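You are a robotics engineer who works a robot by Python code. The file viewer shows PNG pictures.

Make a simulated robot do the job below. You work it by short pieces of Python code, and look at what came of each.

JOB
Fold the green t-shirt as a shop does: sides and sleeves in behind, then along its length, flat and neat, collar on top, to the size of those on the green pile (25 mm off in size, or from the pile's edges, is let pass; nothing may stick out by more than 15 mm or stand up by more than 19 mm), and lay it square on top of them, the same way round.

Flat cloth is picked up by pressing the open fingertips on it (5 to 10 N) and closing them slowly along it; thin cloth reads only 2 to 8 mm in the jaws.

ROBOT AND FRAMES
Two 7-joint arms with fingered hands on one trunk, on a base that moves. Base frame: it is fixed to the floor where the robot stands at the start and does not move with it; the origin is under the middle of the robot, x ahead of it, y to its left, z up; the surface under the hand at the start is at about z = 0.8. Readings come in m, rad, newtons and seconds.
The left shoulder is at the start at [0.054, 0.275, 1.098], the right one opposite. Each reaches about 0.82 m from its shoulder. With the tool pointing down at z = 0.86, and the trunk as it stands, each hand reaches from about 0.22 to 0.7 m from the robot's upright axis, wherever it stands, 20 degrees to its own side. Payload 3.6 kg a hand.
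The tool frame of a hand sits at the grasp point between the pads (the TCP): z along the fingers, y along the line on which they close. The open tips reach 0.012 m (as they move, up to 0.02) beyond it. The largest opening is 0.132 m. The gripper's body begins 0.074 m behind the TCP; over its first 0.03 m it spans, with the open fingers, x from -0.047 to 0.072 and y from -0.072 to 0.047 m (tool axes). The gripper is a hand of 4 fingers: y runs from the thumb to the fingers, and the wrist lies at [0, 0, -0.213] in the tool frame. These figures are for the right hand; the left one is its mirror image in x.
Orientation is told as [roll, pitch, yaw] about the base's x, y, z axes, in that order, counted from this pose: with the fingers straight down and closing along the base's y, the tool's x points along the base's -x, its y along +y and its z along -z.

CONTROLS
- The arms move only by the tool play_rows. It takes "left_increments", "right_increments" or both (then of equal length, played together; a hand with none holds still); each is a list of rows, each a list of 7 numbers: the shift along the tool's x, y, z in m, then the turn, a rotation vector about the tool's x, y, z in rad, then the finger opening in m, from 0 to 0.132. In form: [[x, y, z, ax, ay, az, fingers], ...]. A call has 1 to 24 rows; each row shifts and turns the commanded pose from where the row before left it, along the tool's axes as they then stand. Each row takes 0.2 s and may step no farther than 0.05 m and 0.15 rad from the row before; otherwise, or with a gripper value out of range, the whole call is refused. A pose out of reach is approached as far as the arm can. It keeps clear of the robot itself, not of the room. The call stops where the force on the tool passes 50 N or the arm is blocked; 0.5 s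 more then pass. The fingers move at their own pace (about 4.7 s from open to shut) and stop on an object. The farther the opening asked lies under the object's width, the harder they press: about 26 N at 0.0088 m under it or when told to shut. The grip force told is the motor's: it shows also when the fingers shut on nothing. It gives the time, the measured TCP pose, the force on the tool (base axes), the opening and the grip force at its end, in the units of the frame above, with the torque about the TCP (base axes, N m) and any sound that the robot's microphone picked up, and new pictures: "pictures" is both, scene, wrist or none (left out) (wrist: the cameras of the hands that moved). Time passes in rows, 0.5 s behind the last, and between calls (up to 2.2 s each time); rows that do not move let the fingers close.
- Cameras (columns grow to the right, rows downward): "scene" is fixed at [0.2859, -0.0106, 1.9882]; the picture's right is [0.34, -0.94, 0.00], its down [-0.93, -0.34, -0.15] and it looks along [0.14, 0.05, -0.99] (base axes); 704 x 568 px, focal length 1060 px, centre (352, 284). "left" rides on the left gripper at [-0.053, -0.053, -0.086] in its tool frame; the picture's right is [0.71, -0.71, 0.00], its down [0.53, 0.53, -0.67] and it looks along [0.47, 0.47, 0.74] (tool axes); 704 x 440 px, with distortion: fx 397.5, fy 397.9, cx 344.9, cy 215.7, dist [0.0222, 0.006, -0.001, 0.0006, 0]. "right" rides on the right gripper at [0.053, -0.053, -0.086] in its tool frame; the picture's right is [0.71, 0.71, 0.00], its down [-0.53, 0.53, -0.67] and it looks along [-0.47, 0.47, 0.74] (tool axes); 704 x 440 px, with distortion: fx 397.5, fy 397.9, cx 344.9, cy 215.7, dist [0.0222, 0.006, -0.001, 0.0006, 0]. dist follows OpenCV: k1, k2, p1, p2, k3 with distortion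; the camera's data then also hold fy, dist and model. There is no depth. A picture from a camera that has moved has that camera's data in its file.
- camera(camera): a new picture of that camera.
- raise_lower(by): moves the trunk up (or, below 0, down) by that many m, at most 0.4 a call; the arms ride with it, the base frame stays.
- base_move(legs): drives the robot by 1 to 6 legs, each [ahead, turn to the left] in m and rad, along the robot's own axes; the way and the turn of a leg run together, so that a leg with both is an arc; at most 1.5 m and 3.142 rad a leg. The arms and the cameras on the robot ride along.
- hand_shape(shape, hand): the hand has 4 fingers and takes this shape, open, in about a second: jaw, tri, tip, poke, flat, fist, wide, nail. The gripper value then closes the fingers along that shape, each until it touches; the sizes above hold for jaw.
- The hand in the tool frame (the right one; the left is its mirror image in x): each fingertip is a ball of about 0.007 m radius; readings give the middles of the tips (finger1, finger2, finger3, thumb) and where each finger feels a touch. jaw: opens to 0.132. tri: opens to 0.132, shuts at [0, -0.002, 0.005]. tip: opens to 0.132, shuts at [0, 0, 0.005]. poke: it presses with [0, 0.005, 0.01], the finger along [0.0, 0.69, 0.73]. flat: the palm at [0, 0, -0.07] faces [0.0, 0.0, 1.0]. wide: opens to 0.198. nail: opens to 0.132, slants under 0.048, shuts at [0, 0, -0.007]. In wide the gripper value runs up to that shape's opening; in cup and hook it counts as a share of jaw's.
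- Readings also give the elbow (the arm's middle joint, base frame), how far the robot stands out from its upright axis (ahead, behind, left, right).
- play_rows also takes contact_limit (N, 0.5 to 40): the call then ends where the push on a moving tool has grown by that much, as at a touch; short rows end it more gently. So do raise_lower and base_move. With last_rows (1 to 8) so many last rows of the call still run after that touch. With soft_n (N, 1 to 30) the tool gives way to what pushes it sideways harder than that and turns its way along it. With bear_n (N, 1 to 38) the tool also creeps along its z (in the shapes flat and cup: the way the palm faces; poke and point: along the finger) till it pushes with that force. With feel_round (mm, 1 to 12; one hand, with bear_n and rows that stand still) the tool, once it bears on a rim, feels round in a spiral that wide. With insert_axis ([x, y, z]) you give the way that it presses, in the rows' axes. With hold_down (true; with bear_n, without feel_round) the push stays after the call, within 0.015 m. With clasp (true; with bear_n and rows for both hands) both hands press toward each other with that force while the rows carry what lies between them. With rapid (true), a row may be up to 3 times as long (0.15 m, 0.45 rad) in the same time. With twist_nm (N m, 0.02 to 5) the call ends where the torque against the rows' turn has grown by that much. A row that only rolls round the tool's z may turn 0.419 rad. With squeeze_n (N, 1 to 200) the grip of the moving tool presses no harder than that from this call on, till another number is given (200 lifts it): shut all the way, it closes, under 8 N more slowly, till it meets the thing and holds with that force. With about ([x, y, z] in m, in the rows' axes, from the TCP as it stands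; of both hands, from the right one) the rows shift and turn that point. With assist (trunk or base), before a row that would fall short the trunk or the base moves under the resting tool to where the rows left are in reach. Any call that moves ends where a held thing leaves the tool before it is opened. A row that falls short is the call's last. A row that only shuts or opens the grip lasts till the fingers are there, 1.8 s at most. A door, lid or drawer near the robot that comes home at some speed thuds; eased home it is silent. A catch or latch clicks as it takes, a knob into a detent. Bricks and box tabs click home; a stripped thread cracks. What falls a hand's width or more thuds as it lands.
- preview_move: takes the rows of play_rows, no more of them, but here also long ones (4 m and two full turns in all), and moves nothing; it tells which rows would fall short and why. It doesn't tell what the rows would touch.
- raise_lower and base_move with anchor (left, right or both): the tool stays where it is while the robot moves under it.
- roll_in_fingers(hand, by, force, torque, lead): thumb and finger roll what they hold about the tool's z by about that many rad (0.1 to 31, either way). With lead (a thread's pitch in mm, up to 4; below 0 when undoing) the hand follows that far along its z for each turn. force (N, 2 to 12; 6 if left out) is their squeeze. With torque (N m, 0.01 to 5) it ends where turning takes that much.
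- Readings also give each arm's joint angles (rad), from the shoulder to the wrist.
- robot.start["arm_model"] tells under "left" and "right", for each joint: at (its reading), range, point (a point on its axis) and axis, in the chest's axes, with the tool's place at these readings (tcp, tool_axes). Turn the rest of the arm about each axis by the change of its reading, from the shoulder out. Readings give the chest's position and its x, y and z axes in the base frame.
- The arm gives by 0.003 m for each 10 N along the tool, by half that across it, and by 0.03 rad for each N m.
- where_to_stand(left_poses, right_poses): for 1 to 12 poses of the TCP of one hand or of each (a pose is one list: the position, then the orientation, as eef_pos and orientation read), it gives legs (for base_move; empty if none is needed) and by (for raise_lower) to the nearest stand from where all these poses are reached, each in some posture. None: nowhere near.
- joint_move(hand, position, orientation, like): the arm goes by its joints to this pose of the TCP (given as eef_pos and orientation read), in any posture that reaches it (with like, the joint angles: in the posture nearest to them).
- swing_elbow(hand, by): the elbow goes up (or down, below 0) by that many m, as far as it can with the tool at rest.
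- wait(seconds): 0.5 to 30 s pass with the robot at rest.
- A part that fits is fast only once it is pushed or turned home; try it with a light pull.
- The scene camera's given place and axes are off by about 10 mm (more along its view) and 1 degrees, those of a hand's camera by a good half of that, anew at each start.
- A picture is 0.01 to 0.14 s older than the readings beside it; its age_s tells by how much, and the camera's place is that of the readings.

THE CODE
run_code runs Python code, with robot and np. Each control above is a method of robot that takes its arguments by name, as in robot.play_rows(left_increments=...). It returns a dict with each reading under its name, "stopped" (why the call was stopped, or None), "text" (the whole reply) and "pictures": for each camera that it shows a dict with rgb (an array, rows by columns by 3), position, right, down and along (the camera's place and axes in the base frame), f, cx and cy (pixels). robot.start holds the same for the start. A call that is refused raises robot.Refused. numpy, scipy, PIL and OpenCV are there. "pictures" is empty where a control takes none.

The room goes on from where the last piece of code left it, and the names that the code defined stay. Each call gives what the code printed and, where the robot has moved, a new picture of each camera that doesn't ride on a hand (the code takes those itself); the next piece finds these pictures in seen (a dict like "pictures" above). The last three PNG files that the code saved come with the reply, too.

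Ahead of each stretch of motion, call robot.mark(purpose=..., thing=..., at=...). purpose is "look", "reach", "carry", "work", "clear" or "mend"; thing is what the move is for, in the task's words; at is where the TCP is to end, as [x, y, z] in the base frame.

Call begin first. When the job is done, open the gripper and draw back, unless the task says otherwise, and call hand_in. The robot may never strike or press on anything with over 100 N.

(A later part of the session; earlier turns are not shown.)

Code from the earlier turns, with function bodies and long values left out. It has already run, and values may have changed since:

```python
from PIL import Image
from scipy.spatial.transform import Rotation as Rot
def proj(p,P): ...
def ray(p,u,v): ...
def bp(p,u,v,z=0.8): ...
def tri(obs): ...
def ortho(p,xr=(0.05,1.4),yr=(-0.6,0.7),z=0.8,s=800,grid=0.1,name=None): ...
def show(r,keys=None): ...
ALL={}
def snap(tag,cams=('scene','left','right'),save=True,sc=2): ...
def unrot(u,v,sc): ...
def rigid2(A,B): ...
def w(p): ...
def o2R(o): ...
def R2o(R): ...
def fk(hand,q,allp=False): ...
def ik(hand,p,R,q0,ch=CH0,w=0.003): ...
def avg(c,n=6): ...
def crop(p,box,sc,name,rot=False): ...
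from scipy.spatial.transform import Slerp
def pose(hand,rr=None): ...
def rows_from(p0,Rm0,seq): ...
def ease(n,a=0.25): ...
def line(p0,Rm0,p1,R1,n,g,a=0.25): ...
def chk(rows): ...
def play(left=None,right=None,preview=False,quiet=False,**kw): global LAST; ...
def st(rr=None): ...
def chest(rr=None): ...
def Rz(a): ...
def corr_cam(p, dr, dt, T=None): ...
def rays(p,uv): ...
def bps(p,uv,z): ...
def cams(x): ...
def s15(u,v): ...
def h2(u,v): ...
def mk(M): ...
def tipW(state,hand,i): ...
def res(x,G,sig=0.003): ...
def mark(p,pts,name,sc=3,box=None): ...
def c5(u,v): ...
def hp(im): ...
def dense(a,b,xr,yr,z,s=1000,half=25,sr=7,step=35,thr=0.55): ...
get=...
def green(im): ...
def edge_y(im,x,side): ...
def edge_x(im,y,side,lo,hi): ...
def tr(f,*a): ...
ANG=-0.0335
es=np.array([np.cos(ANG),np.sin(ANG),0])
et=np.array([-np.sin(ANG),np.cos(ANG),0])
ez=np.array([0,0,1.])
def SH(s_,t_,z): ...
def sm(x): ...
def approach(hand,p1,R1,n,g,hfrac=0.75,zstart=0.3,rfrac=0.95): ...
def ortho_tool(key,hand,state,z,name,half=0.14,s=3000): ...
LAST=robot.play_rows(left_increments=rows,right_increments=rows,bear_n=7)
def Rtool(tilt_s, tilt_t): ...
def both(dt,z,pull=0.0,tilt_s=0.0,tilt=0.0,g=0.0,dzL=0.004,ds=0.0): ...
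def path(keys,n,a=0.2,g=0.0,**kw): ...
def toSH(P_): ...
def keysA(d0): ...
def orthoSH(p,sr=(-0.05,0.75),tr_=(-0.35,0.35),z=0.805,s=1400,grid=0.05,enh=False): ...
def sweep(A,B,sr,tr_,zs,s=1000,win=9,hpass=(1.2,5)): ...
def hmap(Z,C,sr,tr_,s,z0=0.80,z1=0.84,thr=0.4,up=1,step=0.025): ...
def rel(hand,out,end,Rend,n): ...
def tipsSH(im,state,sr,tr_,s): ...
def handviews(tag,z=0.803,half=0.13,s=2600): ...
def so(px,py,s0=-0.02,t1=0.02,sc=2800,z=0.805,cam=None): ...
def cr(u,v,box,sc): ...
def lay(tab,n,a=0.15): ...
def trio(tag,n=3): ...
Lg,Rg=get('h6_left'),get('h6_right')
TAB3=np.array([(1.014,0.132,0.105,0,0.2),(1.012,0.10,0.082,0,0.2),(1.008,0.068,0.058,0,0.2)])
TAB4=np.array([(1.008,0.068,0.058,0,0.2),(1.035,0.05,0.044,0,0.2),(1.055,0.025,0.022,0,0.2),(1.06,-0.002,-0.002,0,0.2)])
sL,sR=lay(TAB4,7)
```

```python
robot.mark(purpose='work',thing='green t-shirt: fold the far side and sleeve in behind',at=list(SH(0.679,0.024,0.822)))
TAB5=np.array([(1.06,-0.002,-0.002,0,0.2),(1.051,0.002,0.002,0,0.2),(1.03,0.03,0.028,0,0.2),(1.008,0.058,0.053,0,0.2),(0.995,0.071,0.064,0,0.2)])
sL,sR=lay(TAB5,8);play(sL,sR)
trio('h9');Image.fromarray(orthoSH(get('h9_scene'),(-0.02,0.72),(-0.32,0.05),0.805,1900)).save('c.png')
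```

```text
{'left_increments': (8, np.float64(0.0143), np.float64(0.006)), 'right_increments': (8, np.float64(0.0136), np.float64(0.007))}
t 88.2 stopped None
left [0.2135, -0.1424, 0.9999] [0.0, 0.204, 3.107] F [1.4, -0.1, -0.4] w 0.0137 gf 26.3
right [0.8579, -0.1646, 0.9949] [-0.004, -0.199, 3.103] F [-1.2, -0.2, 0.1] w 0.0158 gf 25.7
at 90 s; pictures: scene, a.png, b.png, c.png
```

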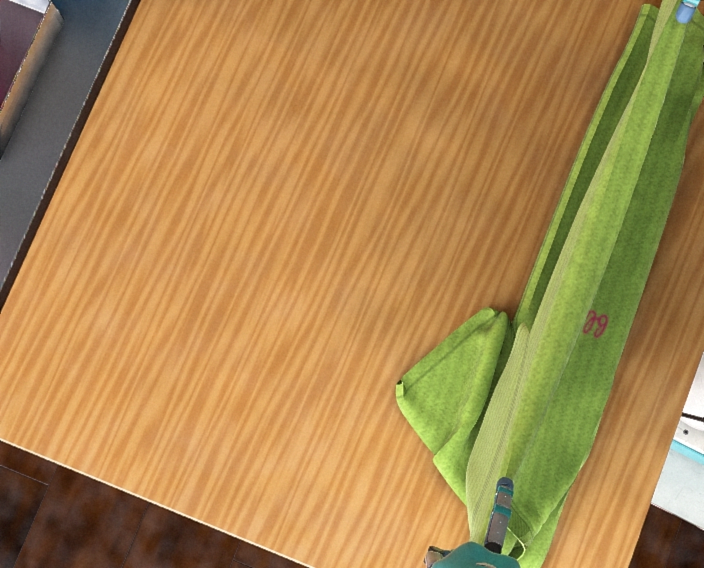

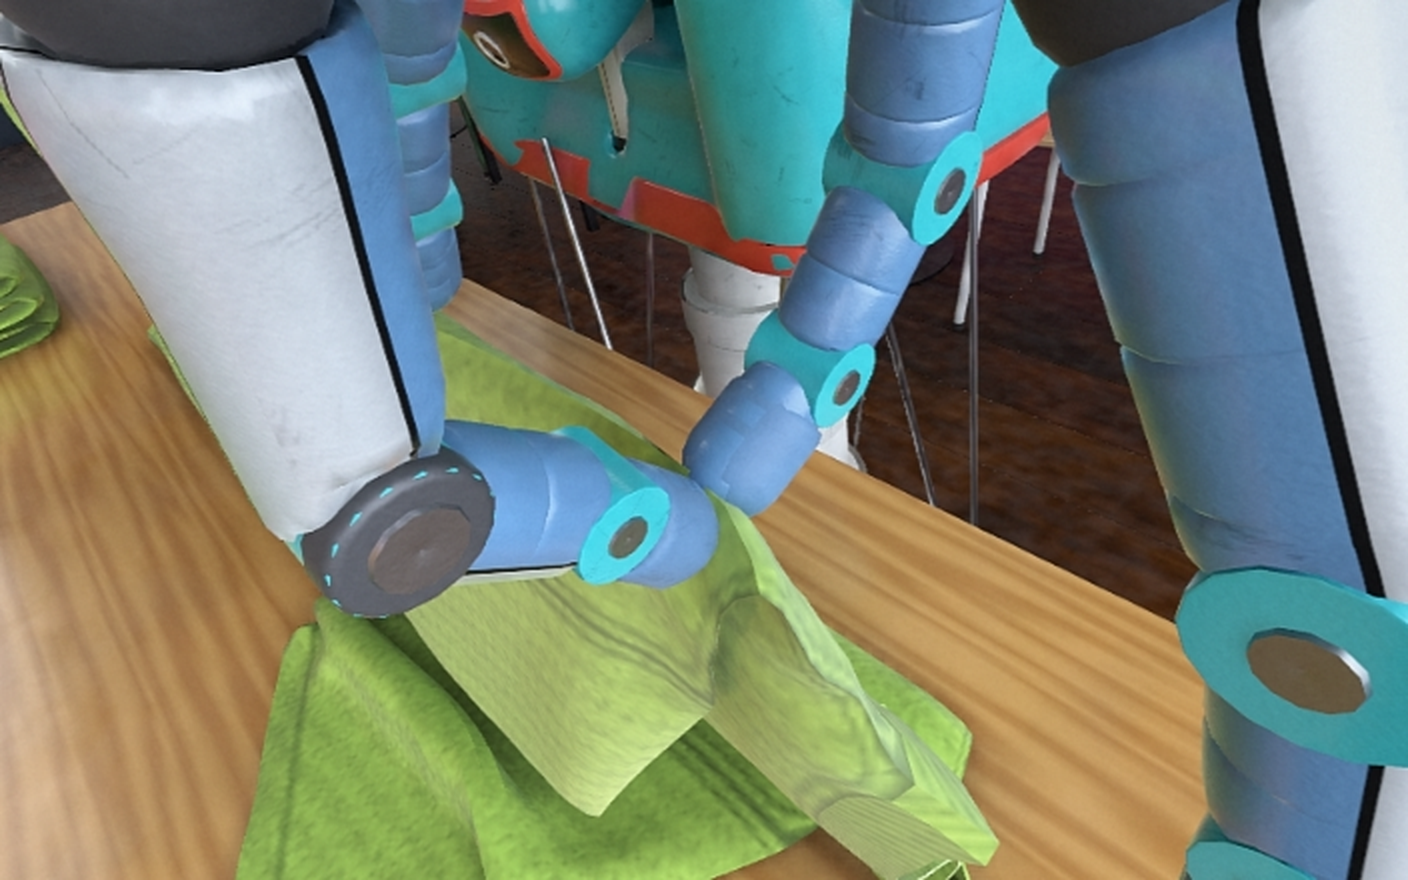

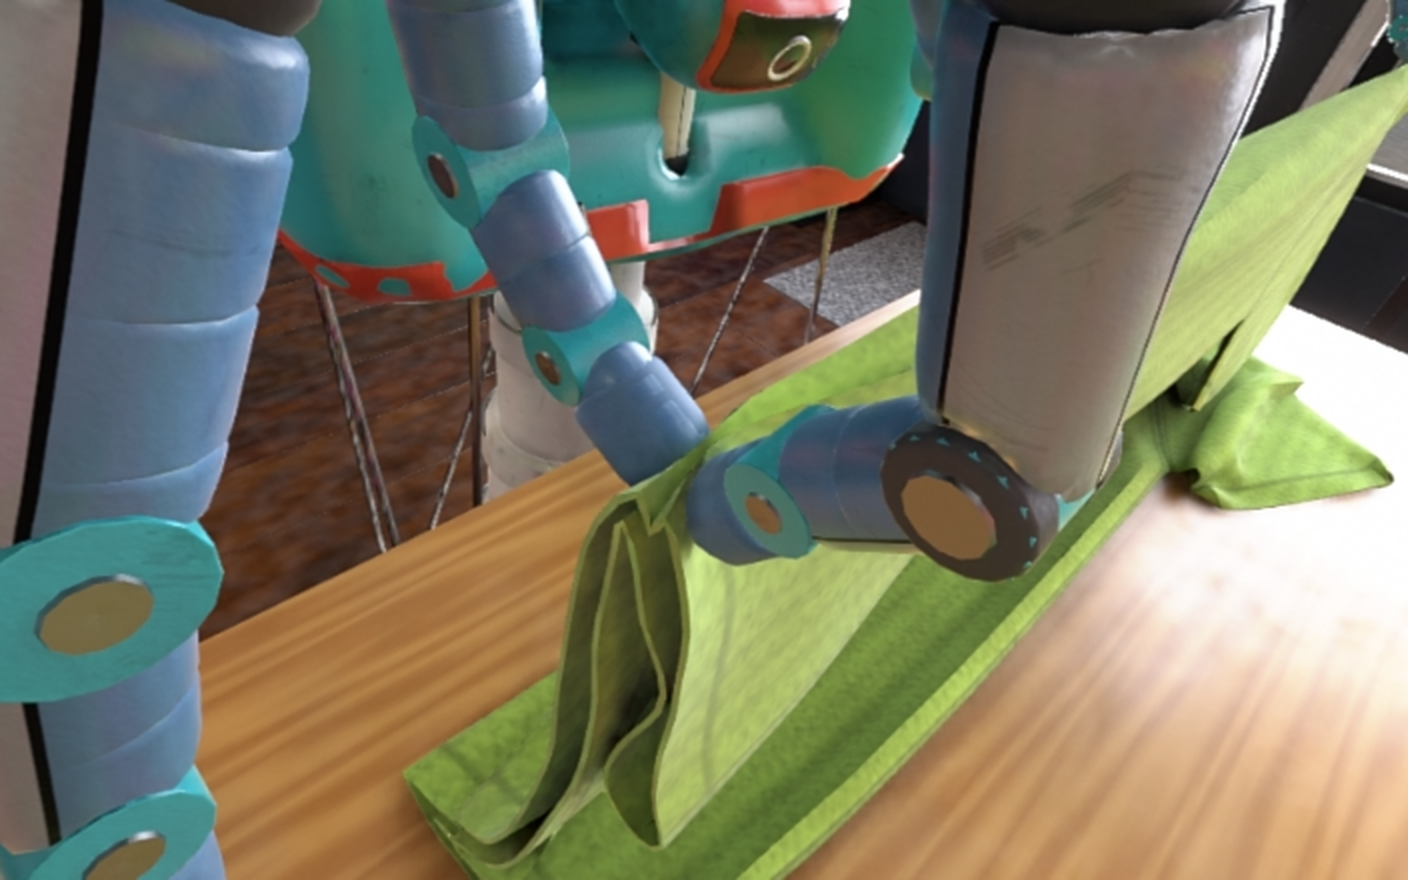

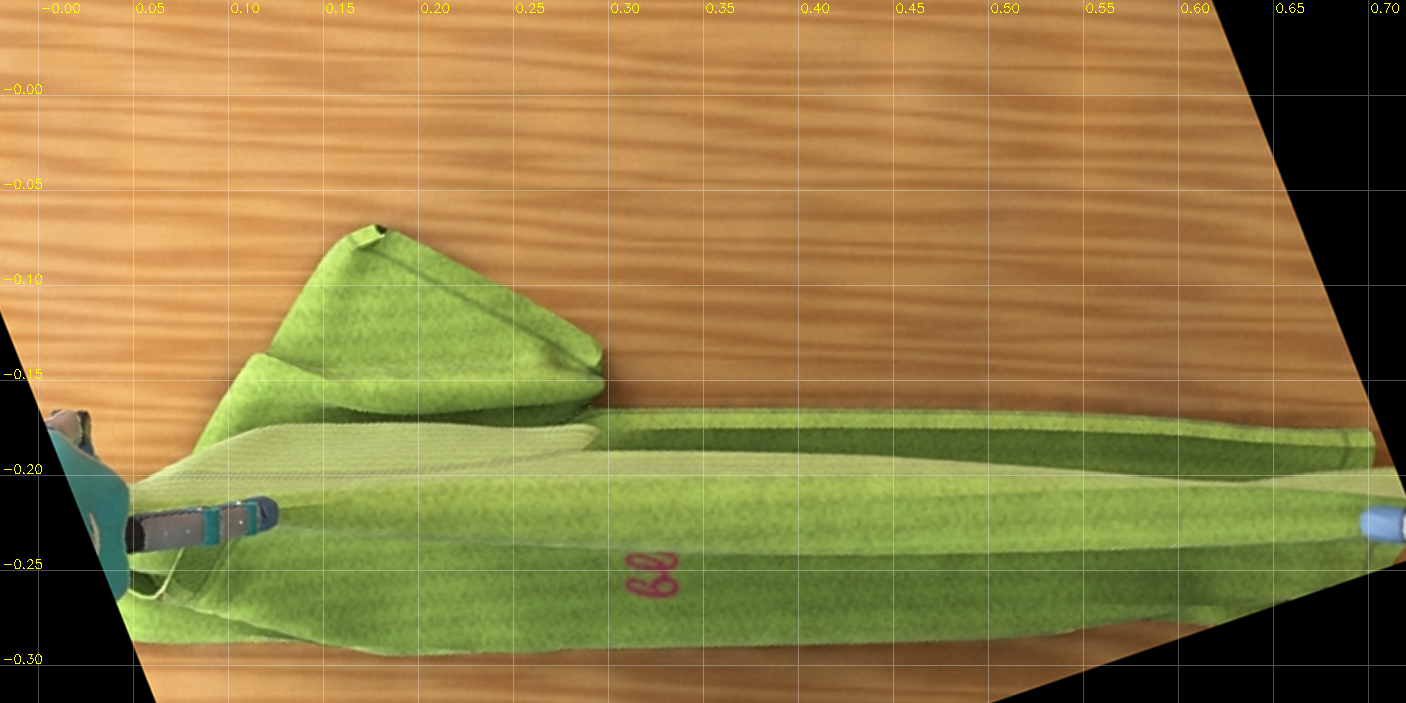

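```python
TAB6=np.array([(0.995,0.071,0.064,0,0.2),(0.96,0.109,0.096,0,0.2),(0.928,0.142,0.124,0.001,0.2),(0.903,0.174,0.166,0.002,0.2),(0.875,0.205,0.202,0.004,0.18)])
sL,sR=lay(TAB6,11);play(sL,sR)
trio('h10');Image.fromarray(orthoSH(get('h10_scene'),(-0.02,0.72),(-0.32,0.05),0.805,1900)).save('c.png')
```

```text
{'left_increments': (11, np.float64(0.0194), np.float64(0.01)), 'right_increments': (11, np.float64(0.0205), np.float64(0.01))}
t 92.3 stopped None
left [0.2192, -0.0086, 0.8803] [0.004, 0.185, 3.108] F [0.6, -0.3, -0.4] w 0.0137 gf 26.4
right [0.8592, -0.0264, 0.8746] [0.004, -0.183, 3.114] F [-0.9, -0.3, 0.4] w 0.0158 gf 26.2
at 93 s; pictures: scene, a.png, b.png, c.png
```

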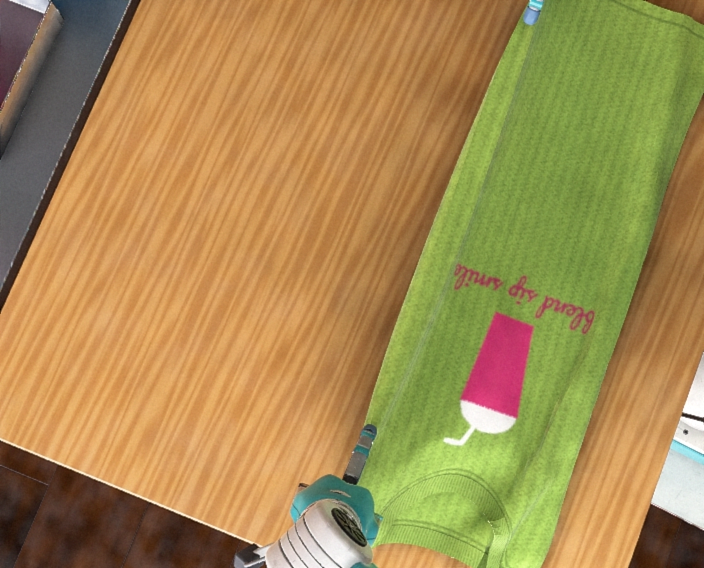

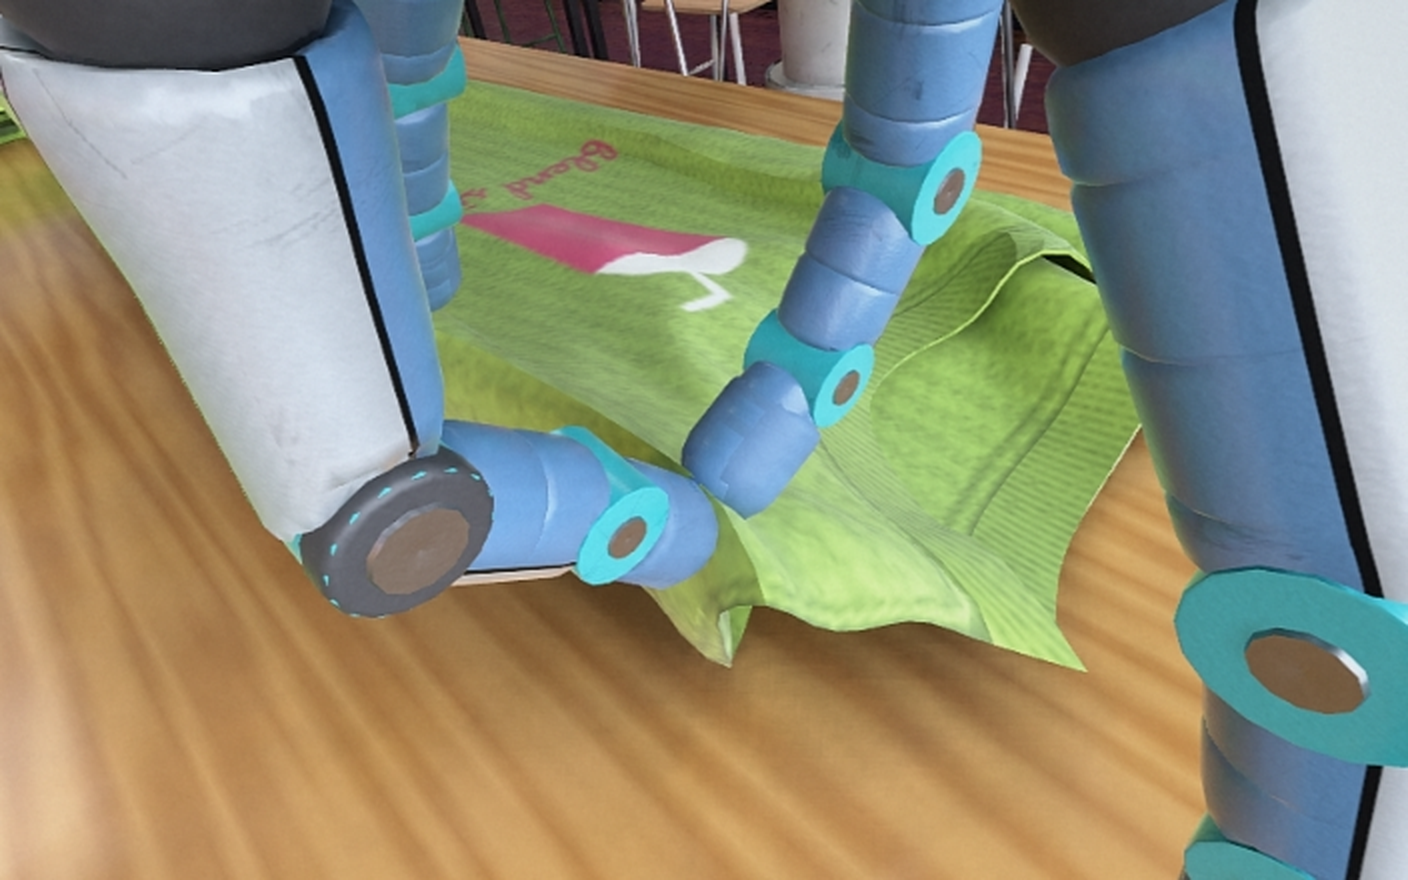

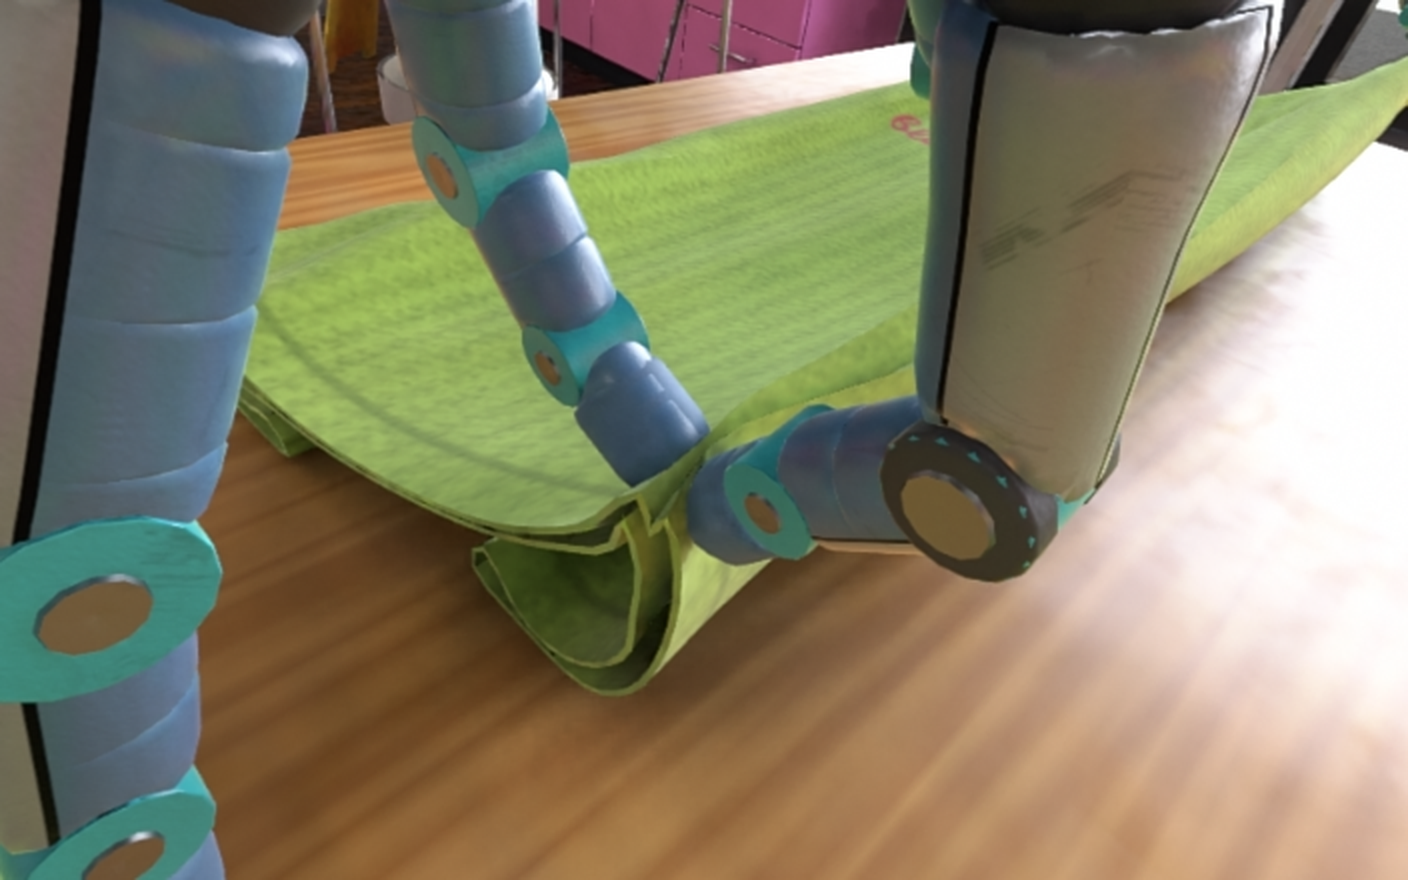

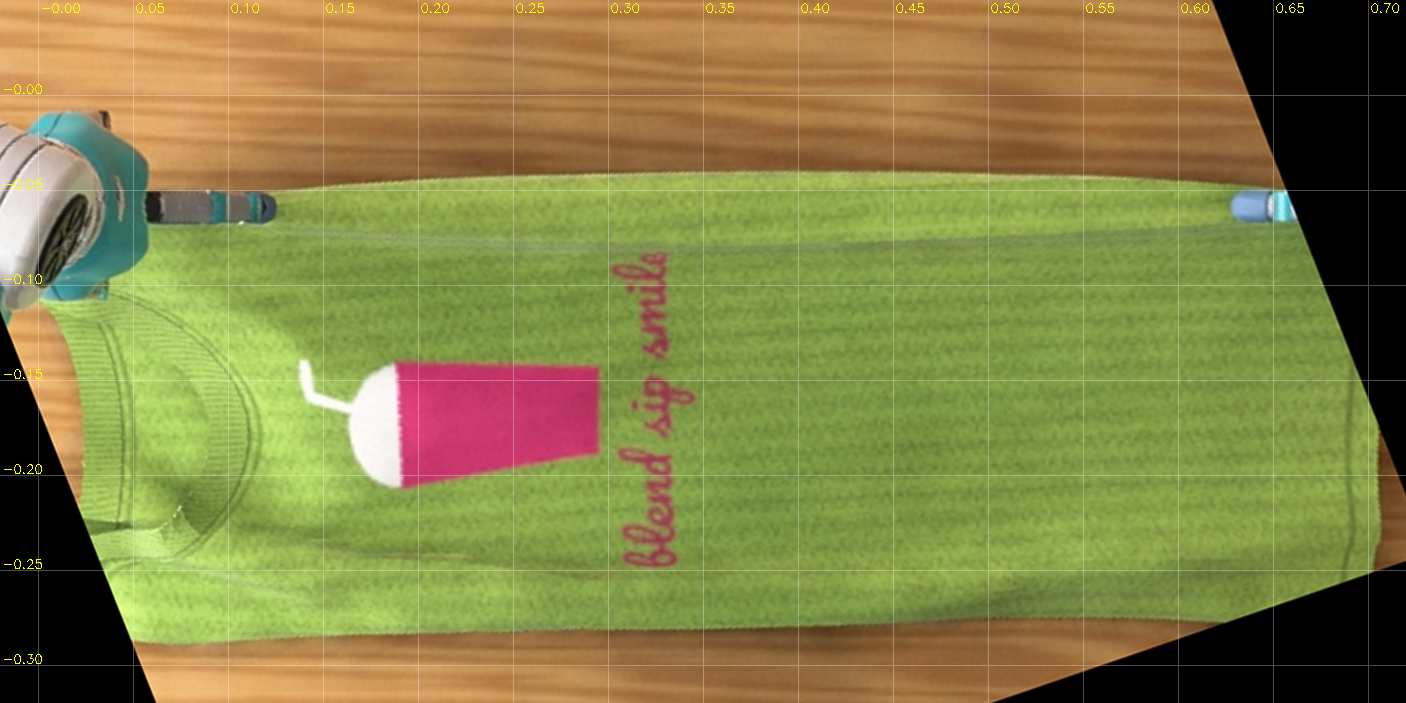

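```python
TAB7=np.array([(0.875,0.205,0.202,0.004,0.18),(0.848,0.236,0.235,0.007,0.14),(0.829,0.258,0.258,0.009,0.10),(0.823,0.273,0.272,0.010,0.08)])
sL,sR=lay(TAB7,7);play(sL,sR)
trio('h11');Image.fromarray(orthoSH(get('h11_scene'),(-0.02,0.72),(-0.32,0.08),0.808,1900)).save('c.png')
```

```text
{'left_increments': (7, np.float64(0.0138), np.float64(0.02)), 'right_increments': (7, np.float64(0.0143), np.float64(0.02))}
t 94.9 stopped None
left [0.2245, 0.0597, 0.8281] [-0.002, 0.075, 3.106] F [0.8, -0.3, -0.3] w 0.0137 gf 26.1
right [0.8608, 0.044, 0.8231] [-0.002, -0.082, 3.107] F [-0.7, -0.5, 0.1] w 0.0158 gf 25.6
at 95 s; pictures: scene, a.png, b.png, c.png
```

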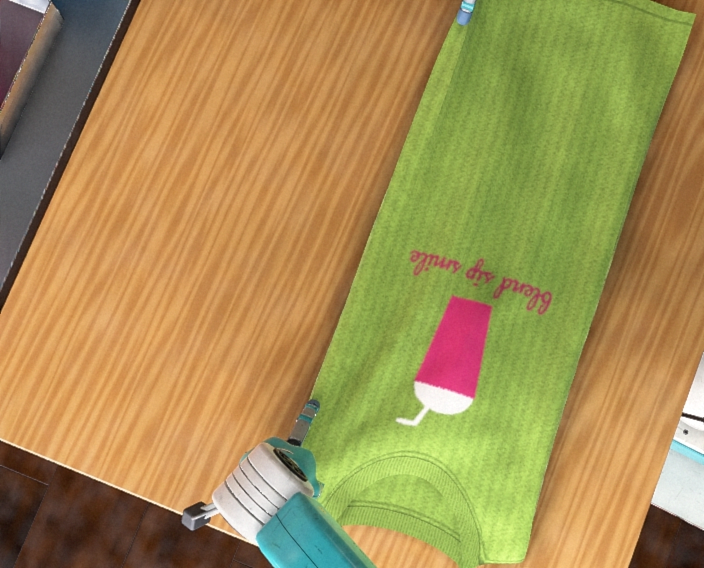

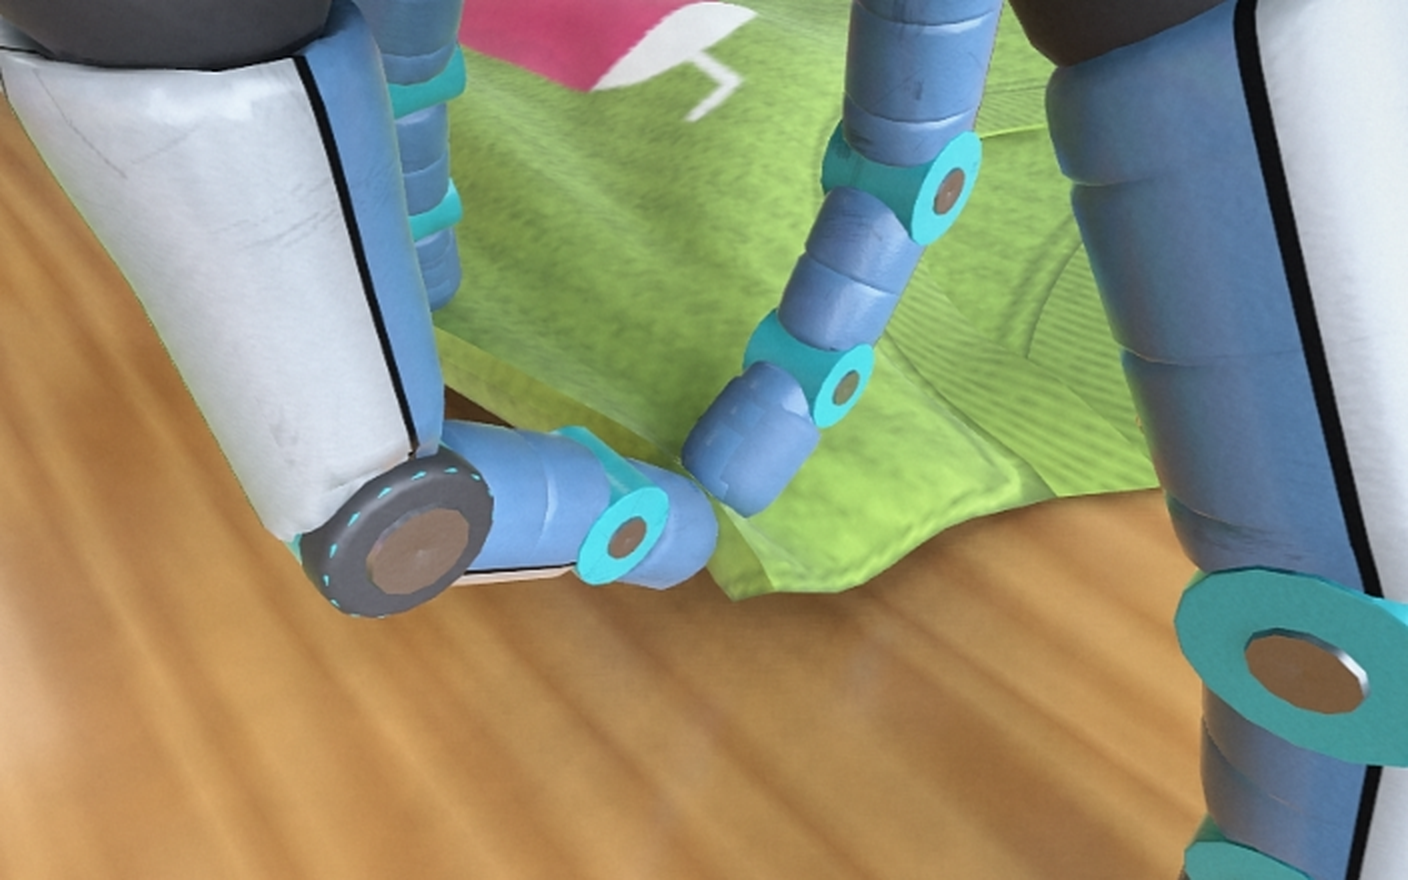

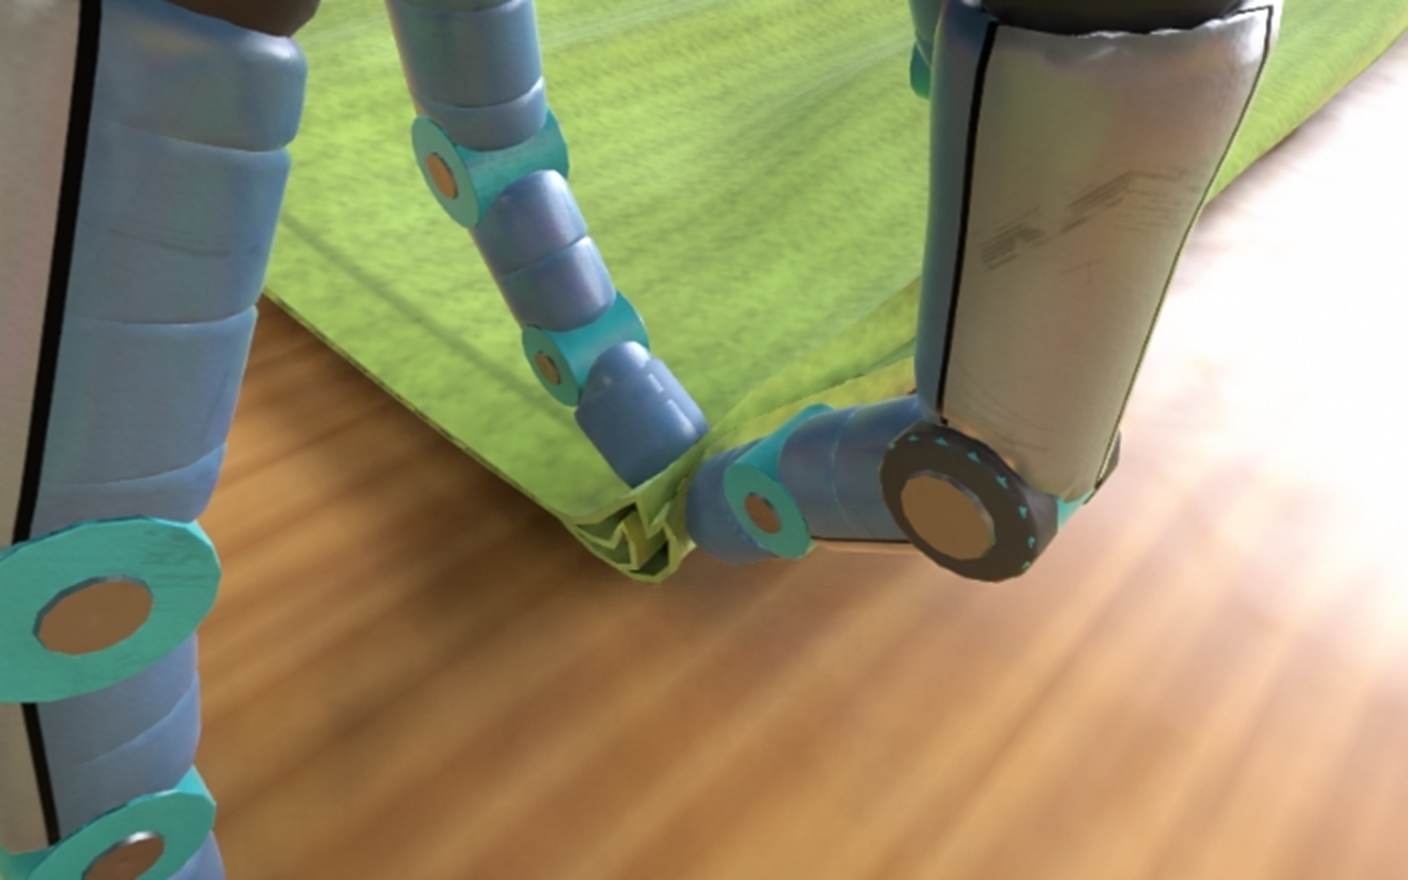

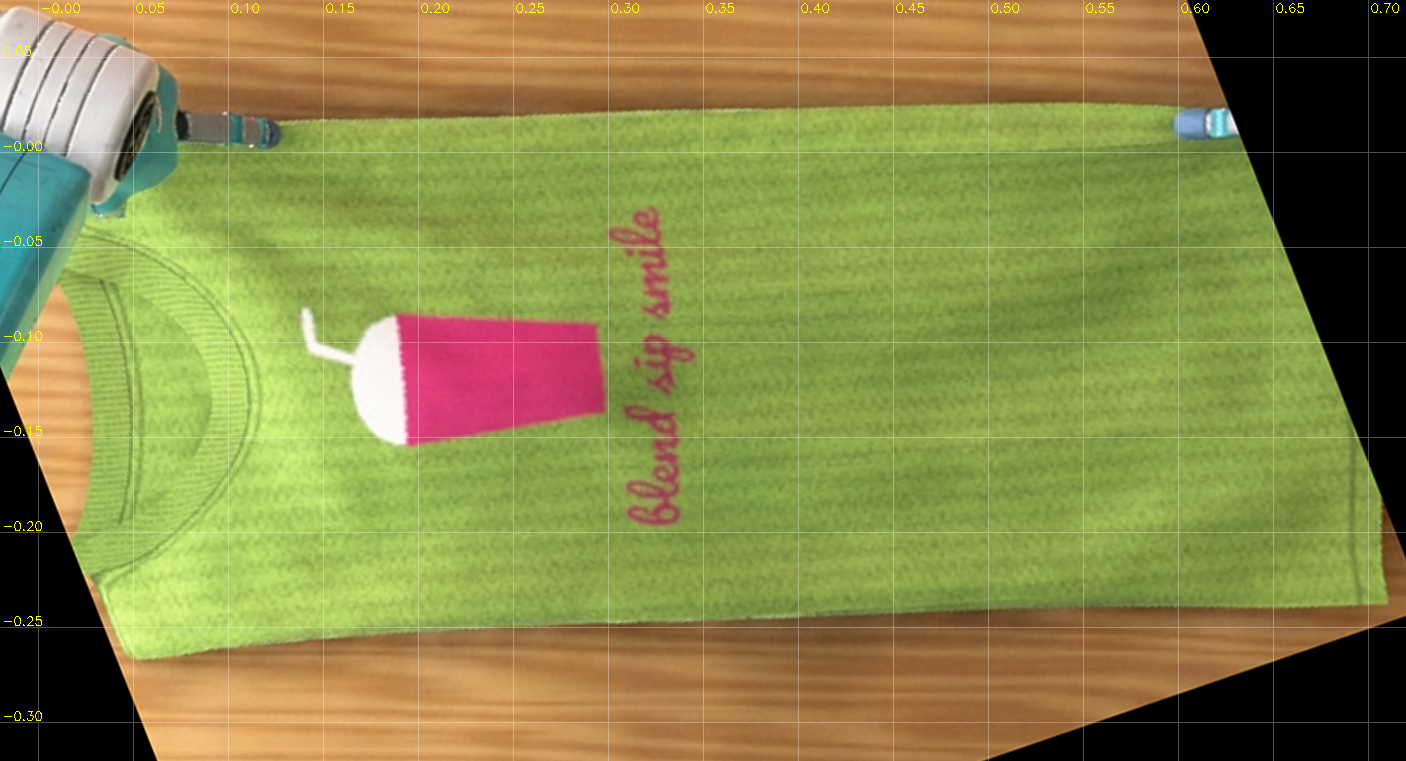

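```python
import inspect
for yo in(-0.26,0.26):
  for hnd,t_,sg in(('left',-0.19,-1),('right',-0.038,1)):
    q=np.array(LAST[hnd+'_joint angles']);p0,Rm=pose(hnd)
    R1=Rot.from_rotvec(-es*0.06*sg).as_matrix()@o2R([0,0,1.5*np.pi+ANG+0.025+yo])
    for p_,R_,g in line(p0,Rm,SH(0.367,t_,0.82),R1,5,0.06,a=0):
        q,e1,e2,el=ik(hnd,p_,R_,q,chest())
    print(yo,hnd,q.round(2),round(e1,4),round(e2,3),el.round(2),'zaxis',R1[:,2].round(2))
def RM(hnd,yo,tilt):
    sg=-1 if hnd=='left' else 1
    return Rot.from_rotvec(-es*tilt*sg).as_matrix()@o2R([0,0,1.5*np.pi+ANG+0.025+yo])
def viaup(hnd,p1,R1,n,g,zup=0.9):
    p0,Rm=pose(hnd);sl=Slerp([0,1],Rot.from_matrix([Rm,R1]));out=[]
    for i in range(n):
        u=(i+1)/n;p=p0+(p1-p0)*sm(u/0.85);p[2]=p0[2]+(p1[2]-p0[2])*u+(zup-max(p0[2],p1[2]))*np.sin(np.pi*u)**0.7 if u<1 else p1[2]
        out.append((p,sl(float(min(1,sm(u/0.9)))).as_matrix(),g))
    return out
for dl,dr in[(-0.19,-0.038),(-0.197,-0.03),(-0.205,-0.02)]:
  for yo in(-0.26,-0.15):
    print('grips',dl,dr,'yaw',yo)
    play(viaup('left',SH(0.367,dl,0.82),RM('left',yo,0.06),20,0.06),viaup('right',SH(0.367,dr,0.82),RM('right',yo,0.06),20,0.06),preview=True,quiet=True)
```

```text
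-0.26 left [ 2.34  0.37 -2.32  2.05 -1.11  0.46  2.97] 0.0001 0.001 [ 0.4  -0.19  1.28] zaxis [ 0.    0.06 -1.  ]
-0.26 right [ 1.71 -0.13 -1.49  0.47 -1.35  1.46 -0.52] 0.0002 0.001 [ 0.73 -0.21  1.07] zaxis [-0.   -0.06 -1.  ]
0.26 left [ 2.49  0.19 -2.49  2.05 -0.49  0.27  2.97] 0.0 0.0 [ 0.45 -0.23  1.3 ] zaxis [ 0.    0.06 -1.  ]
0.26 right [ 1.71 -0.13 -1.48  0.47 -1.37  1.47 -1.04] 0.0002 0.001 [ 0.73 -0.21  1.07] zaxis [-0.   -0.06 -1.  ]
grips -0.19 -0.038 yaw -0.26
right hand would fall short: row 15, 16, 17 (row 15: the arm would meet the robot's body; short by 0.006 m and 0.017 rad; the last pose is in reach with the trunk moved by -0.25 m; with assist the robot looks for a place from which the rows are in reach)
left fingertips at the last pose, as now bent (base frame): [[0.522, -0.223, 0.812], [0.546, -0.152, 0.82], [0.561, -0.077, 0.821], [0.535, -0.149, 0.818]]
right fingertips at the last pose, as now bent (base frame): [[0.566, 0.074, 0.81], [0.551, 0.0, 0.818], [0.523, -0.079, 0.823], [0.538, 0.004, 0.816]]
grips -0.19 -0.038 yaw -0.15
right hand would fall short: row 15, 16, 17 (row 15: the arm would meet the robot's body; short by 0.007 m and 0.035 rad; the last pose is in reach with the trunk moved by -0.25 m; with assist the robot looks for a place from which the rows are in reach)
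left fingertips at the last pose, as now bent (base frame): [[0.53, -0.224, 0.812], [0.547, -0.151, 0.82], [0.553, -0.075, 0.821], [0.535, -0.149, 0.818]]
right fingertips at the last pose, as now bent (base frame): [[0.558, 0.076, 0.81], [0.551, 0.001, 0.818], [0.532, -0.081, 0.824], [0.538, 0.003, 0.817]]
grips -0.197 -0.03 yaw -0.26
right hand would fall short: row 15, 16, 17 (row 15: the arm would meet the robot's body; short by 0.015 m and 0.07 rad; no clear posture reaches the last pose from here; it does with the base 0.1 m ahead and 0.0 to the left; it does with the tool turned by [0.227, 0.122, 0.0] rad about the base axes; with assist the robot looks for a place from which the rows are in reach)
left fingertips at the last pose, as now bent (base frame): [[0.522, -0.229, 0.812], [0.546, -0.159, 0.82], [0.561, -0.084, 0.821], [0.535, -0.156, 0.818]]
right fingertips at the last pose, as now bent (base frame): [[0.566, 0.082, 0.81], [0.551, 0.008, 0.818], [0.523, -0.071, 0.824], [0.538, 0.012, 0.817]]
grips -0.197 -0.03 yaw -0.15
right hand would fall short: row 15, 16, 17 (row 15: the arm would meet the robot's body; short by 0.015 m and 0.07 rad; no clear posture reaches the last pose from here; it does with the base 0.1 m ahead and 0.0 to the left; it does with the tool turned by [0.209, 0.157, -0.017] rad about the base axes; with assist the robot looks for a place from which the rows are in reach)
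left fingertips at the last pose, as now bent (base frame): [[0.53, -0.231, 0.812], [0.547, -0.158, 0.82], [0.553, -0.082, 0.821], [0.535, -0.156, 0.818]]
right fingertips at the last pose, as now bent (base frame): [[0.558, 0.084, 0.81], [0.552, 0.009, 0.818], [0.532, -0.073, 0.823], [0.538, 0.011, 0.816]]
grips -0.205 -0.02 yaw -0.26
right hand would fall short: row 14, 15, 16, 17 (row 14: the arm would meet the robot's body; short by 0.012 m and 0.052 rad; no clear posture reaches the last pose from here; it does with the base 0.1 m ahead and 0.0 to the left; it does with the tool turned by [0.227, 0.122, 0.0] rad about the base axes; with assist the robot looks for a place from which the rows are in reach)
left fingertips at the last pose, as now bent (base frame): [[0.522, -0.238, 0.812], [0.546, -0.167, 0.82], [0.561, -0.092, 0.821], [0.535, -0.164, 0.818]]
right fingertips at the last pose, as now bent (base frame): [[0.566, 0.093, 0.81], [0.552, 0.018, 0.818], [0.523, -0.061, 0.824], [0.538, 0.022, 0.817]]
grips -0.205 -0.02 yaw -0.15
right hand would fall short: row 14, 15, 16, 17, 20 (row 14: the arm would meet the robot's body; short by 0.012 m and 0.052 rad; no clear posture reaches the last pose from here; it does with the base 0.1 m ahead and 0.0 to the left; it does with the tool turned by [0.209, 0.157, -0.017] rad about the base axes; with assist the robot looks for a place from which the rows are in reach)
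left fingertips at the last pose, as now bent (base frame): [[0.53, -0.239, 0.812], [0.546, -0.166, 0.82], [0.553, -0.09, 0.821], [0.534, -0.164, 0.818]]
right fingertips at the last pose, as now bent (base frame): [[0.558, 0.094, 0.81], [0.552, 0.019, 0.818], [0.533, -0.063, 0.824], [0.538, 0.021, 0.816]]
at 95 s; pictures: scene
```

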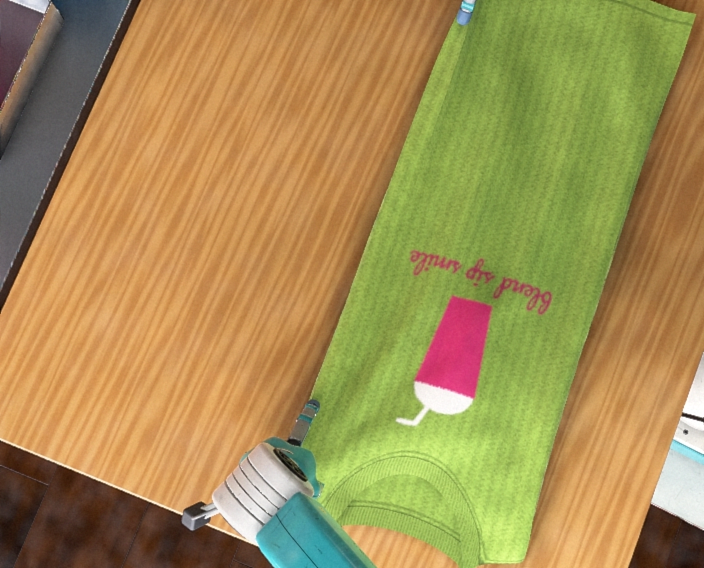

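```python
def shifted(seq,fw,turn):
    bx,by,bh=LAST['robot x, y, heading'];b=np.array([bx,by,0]);nb=b+fw*np.array([np.cos(bh+turn/2),np.sin(bh+turn/2),0])
    return [(b+Rz(-turn)@(p-nb),Rz(-turn)@R_,g) for p,R_,g in seq]
def RM(hnd,yo,tilt):
    sg=-1 if hnd=='left' else 1
    return Rot.from_rotvec(-es*tilt*sg).as_matrix()@o2R([0,0,np.pi+sg*np.pi/2+ANG+0.025+yo])
def pair(c,ang,z,half=0.076,tilt=0.05,fwd=0.0,yo=-0.26,g=0.0):
    # c: middle (x,y); ang: direction from the left grip to the right grip; fwd: fingers lean toward the collar half
    u=np.array([np.cos(ang),np.sin(ang),0]);n_=np.array([-u[1],u[0],0]);out=[]
    for sg in(-1,1):
        R_=Rot.from_rotvec(u*fwd).as_matrix()@Rot.from_rotvec(n_*tilt*sg).as_matrix()@o2R([0,0,ang+(np.pi if sg>0 else 0)+yo])
        out.append((np.array([c[0],c[1],z])+u*half*sg,R_,g))
    return out
a_,b_=pair(SH(0.367,-0.114,0),np.pi/2+ANG+0.025,0.82);print(a_[0],b_[0],a_[1][:,2].round(2),b_[1][:,2].round(2),R2o(a_[1]),R2o(b_[1]))
print('fwd check',pair([0,0],0,1,fwd=0.3)[0][1][:,2].round(2))
for fw,turn in[(0.04,0.09),(0.04,0.0),(0.06,0.1),(0.02,0.15)]:
    print('==',fw,turn)
    sq=[]
    for hnd,tg in(('left',a_),('right',b_)):
        tg2=shifted([tg],fw,turn)[0];s_=viaup(hnd,tg2[0],tg2[1],14,0.06)
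        s_+=[(tg2[0]+ez*dz,tg2[1],0.0) for dz in np.arange(0.03,0.28,0.03)]
        sq.append(s_)
    o=robot.preview_move(left_increments=rows_from(*pose('left'),sq[0]),right_increments=rows_from(*pose('right'),sq[1]));print(o['text'].split('\nleft fingertips')[0])
```

```text
[ 0.54272981 -0.15172549  0.82      ] [5.44021793e-01 2.69016239e-04 8.20000000e-01] [ 0.    0.05 -1.  ] [-0.   -0.05 -1.  ] [ 0.01286404 -0.04831817  1.30198548] [ 0.01286404 -0.04831817 -1.83960717]
fwd check [ 0.05  0.3  -0.95]
== 0.04 0.09
every row is in reach
== 0.04 0.0
right hand would fall short: row 20, 21, 22, 23 (row 20: the arm would meet the robot's body; short by 0.01 m and 0.0 rad; the last pose is in reach with the trunk moved by 0.15 m; with assist the robot looks for a place from which the rows are in reach)
== 0.06 0.1
every row is in reach
== 0.02 0.15
every row is in reach
at 95 s; pictures: scene
```

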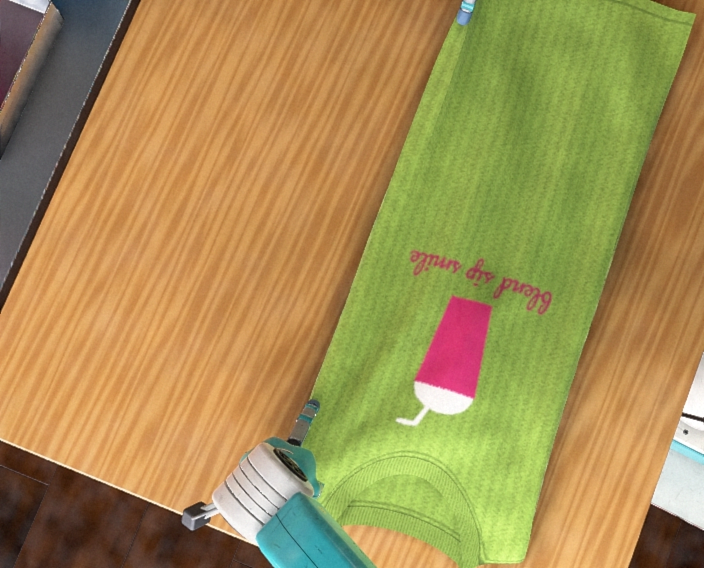

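```python
robot.mark(purpose='clear',thing='green t-shirt: far fold',at=list(SH(0.60,0.0,0.95)))
sL=rel('left',et,SH(0.10,-0.03,0.96),o2R([0,0,np.pi-0.7]),8);sR=rel('right',et,SH(0.62,0.0,0.96),o2R([0,0,np.pi+0.55]),8)
play(sL,sR)
trio('i1',5);Image.fromarray(orthoSH(get('i1_scene'),(-0.02,0.72),(-0.32,0.08),0.808,1900)).save('c.png')
```

```text
{'left_increments': (13, np.float64(0.0314), np.float64(0.123)), 'right_increments': (13, np.float64(0.0327), np.float64(0.108))}
t 98.2 stopped None
left [0.2791, 0.0168, 0.9601] [0.0, 0.002, 2.448] F [0.1, 0.2, 0.0] w 0.0477 gf 0.1
right [0.799, 0.0302, 0.9603] [0.003, -0.002, -2.595] F [0.1, 0.0, 0.3] w 0.0496 gf 0.2
at 98 s; pictures: scene, a.png, b.png, c.png
```

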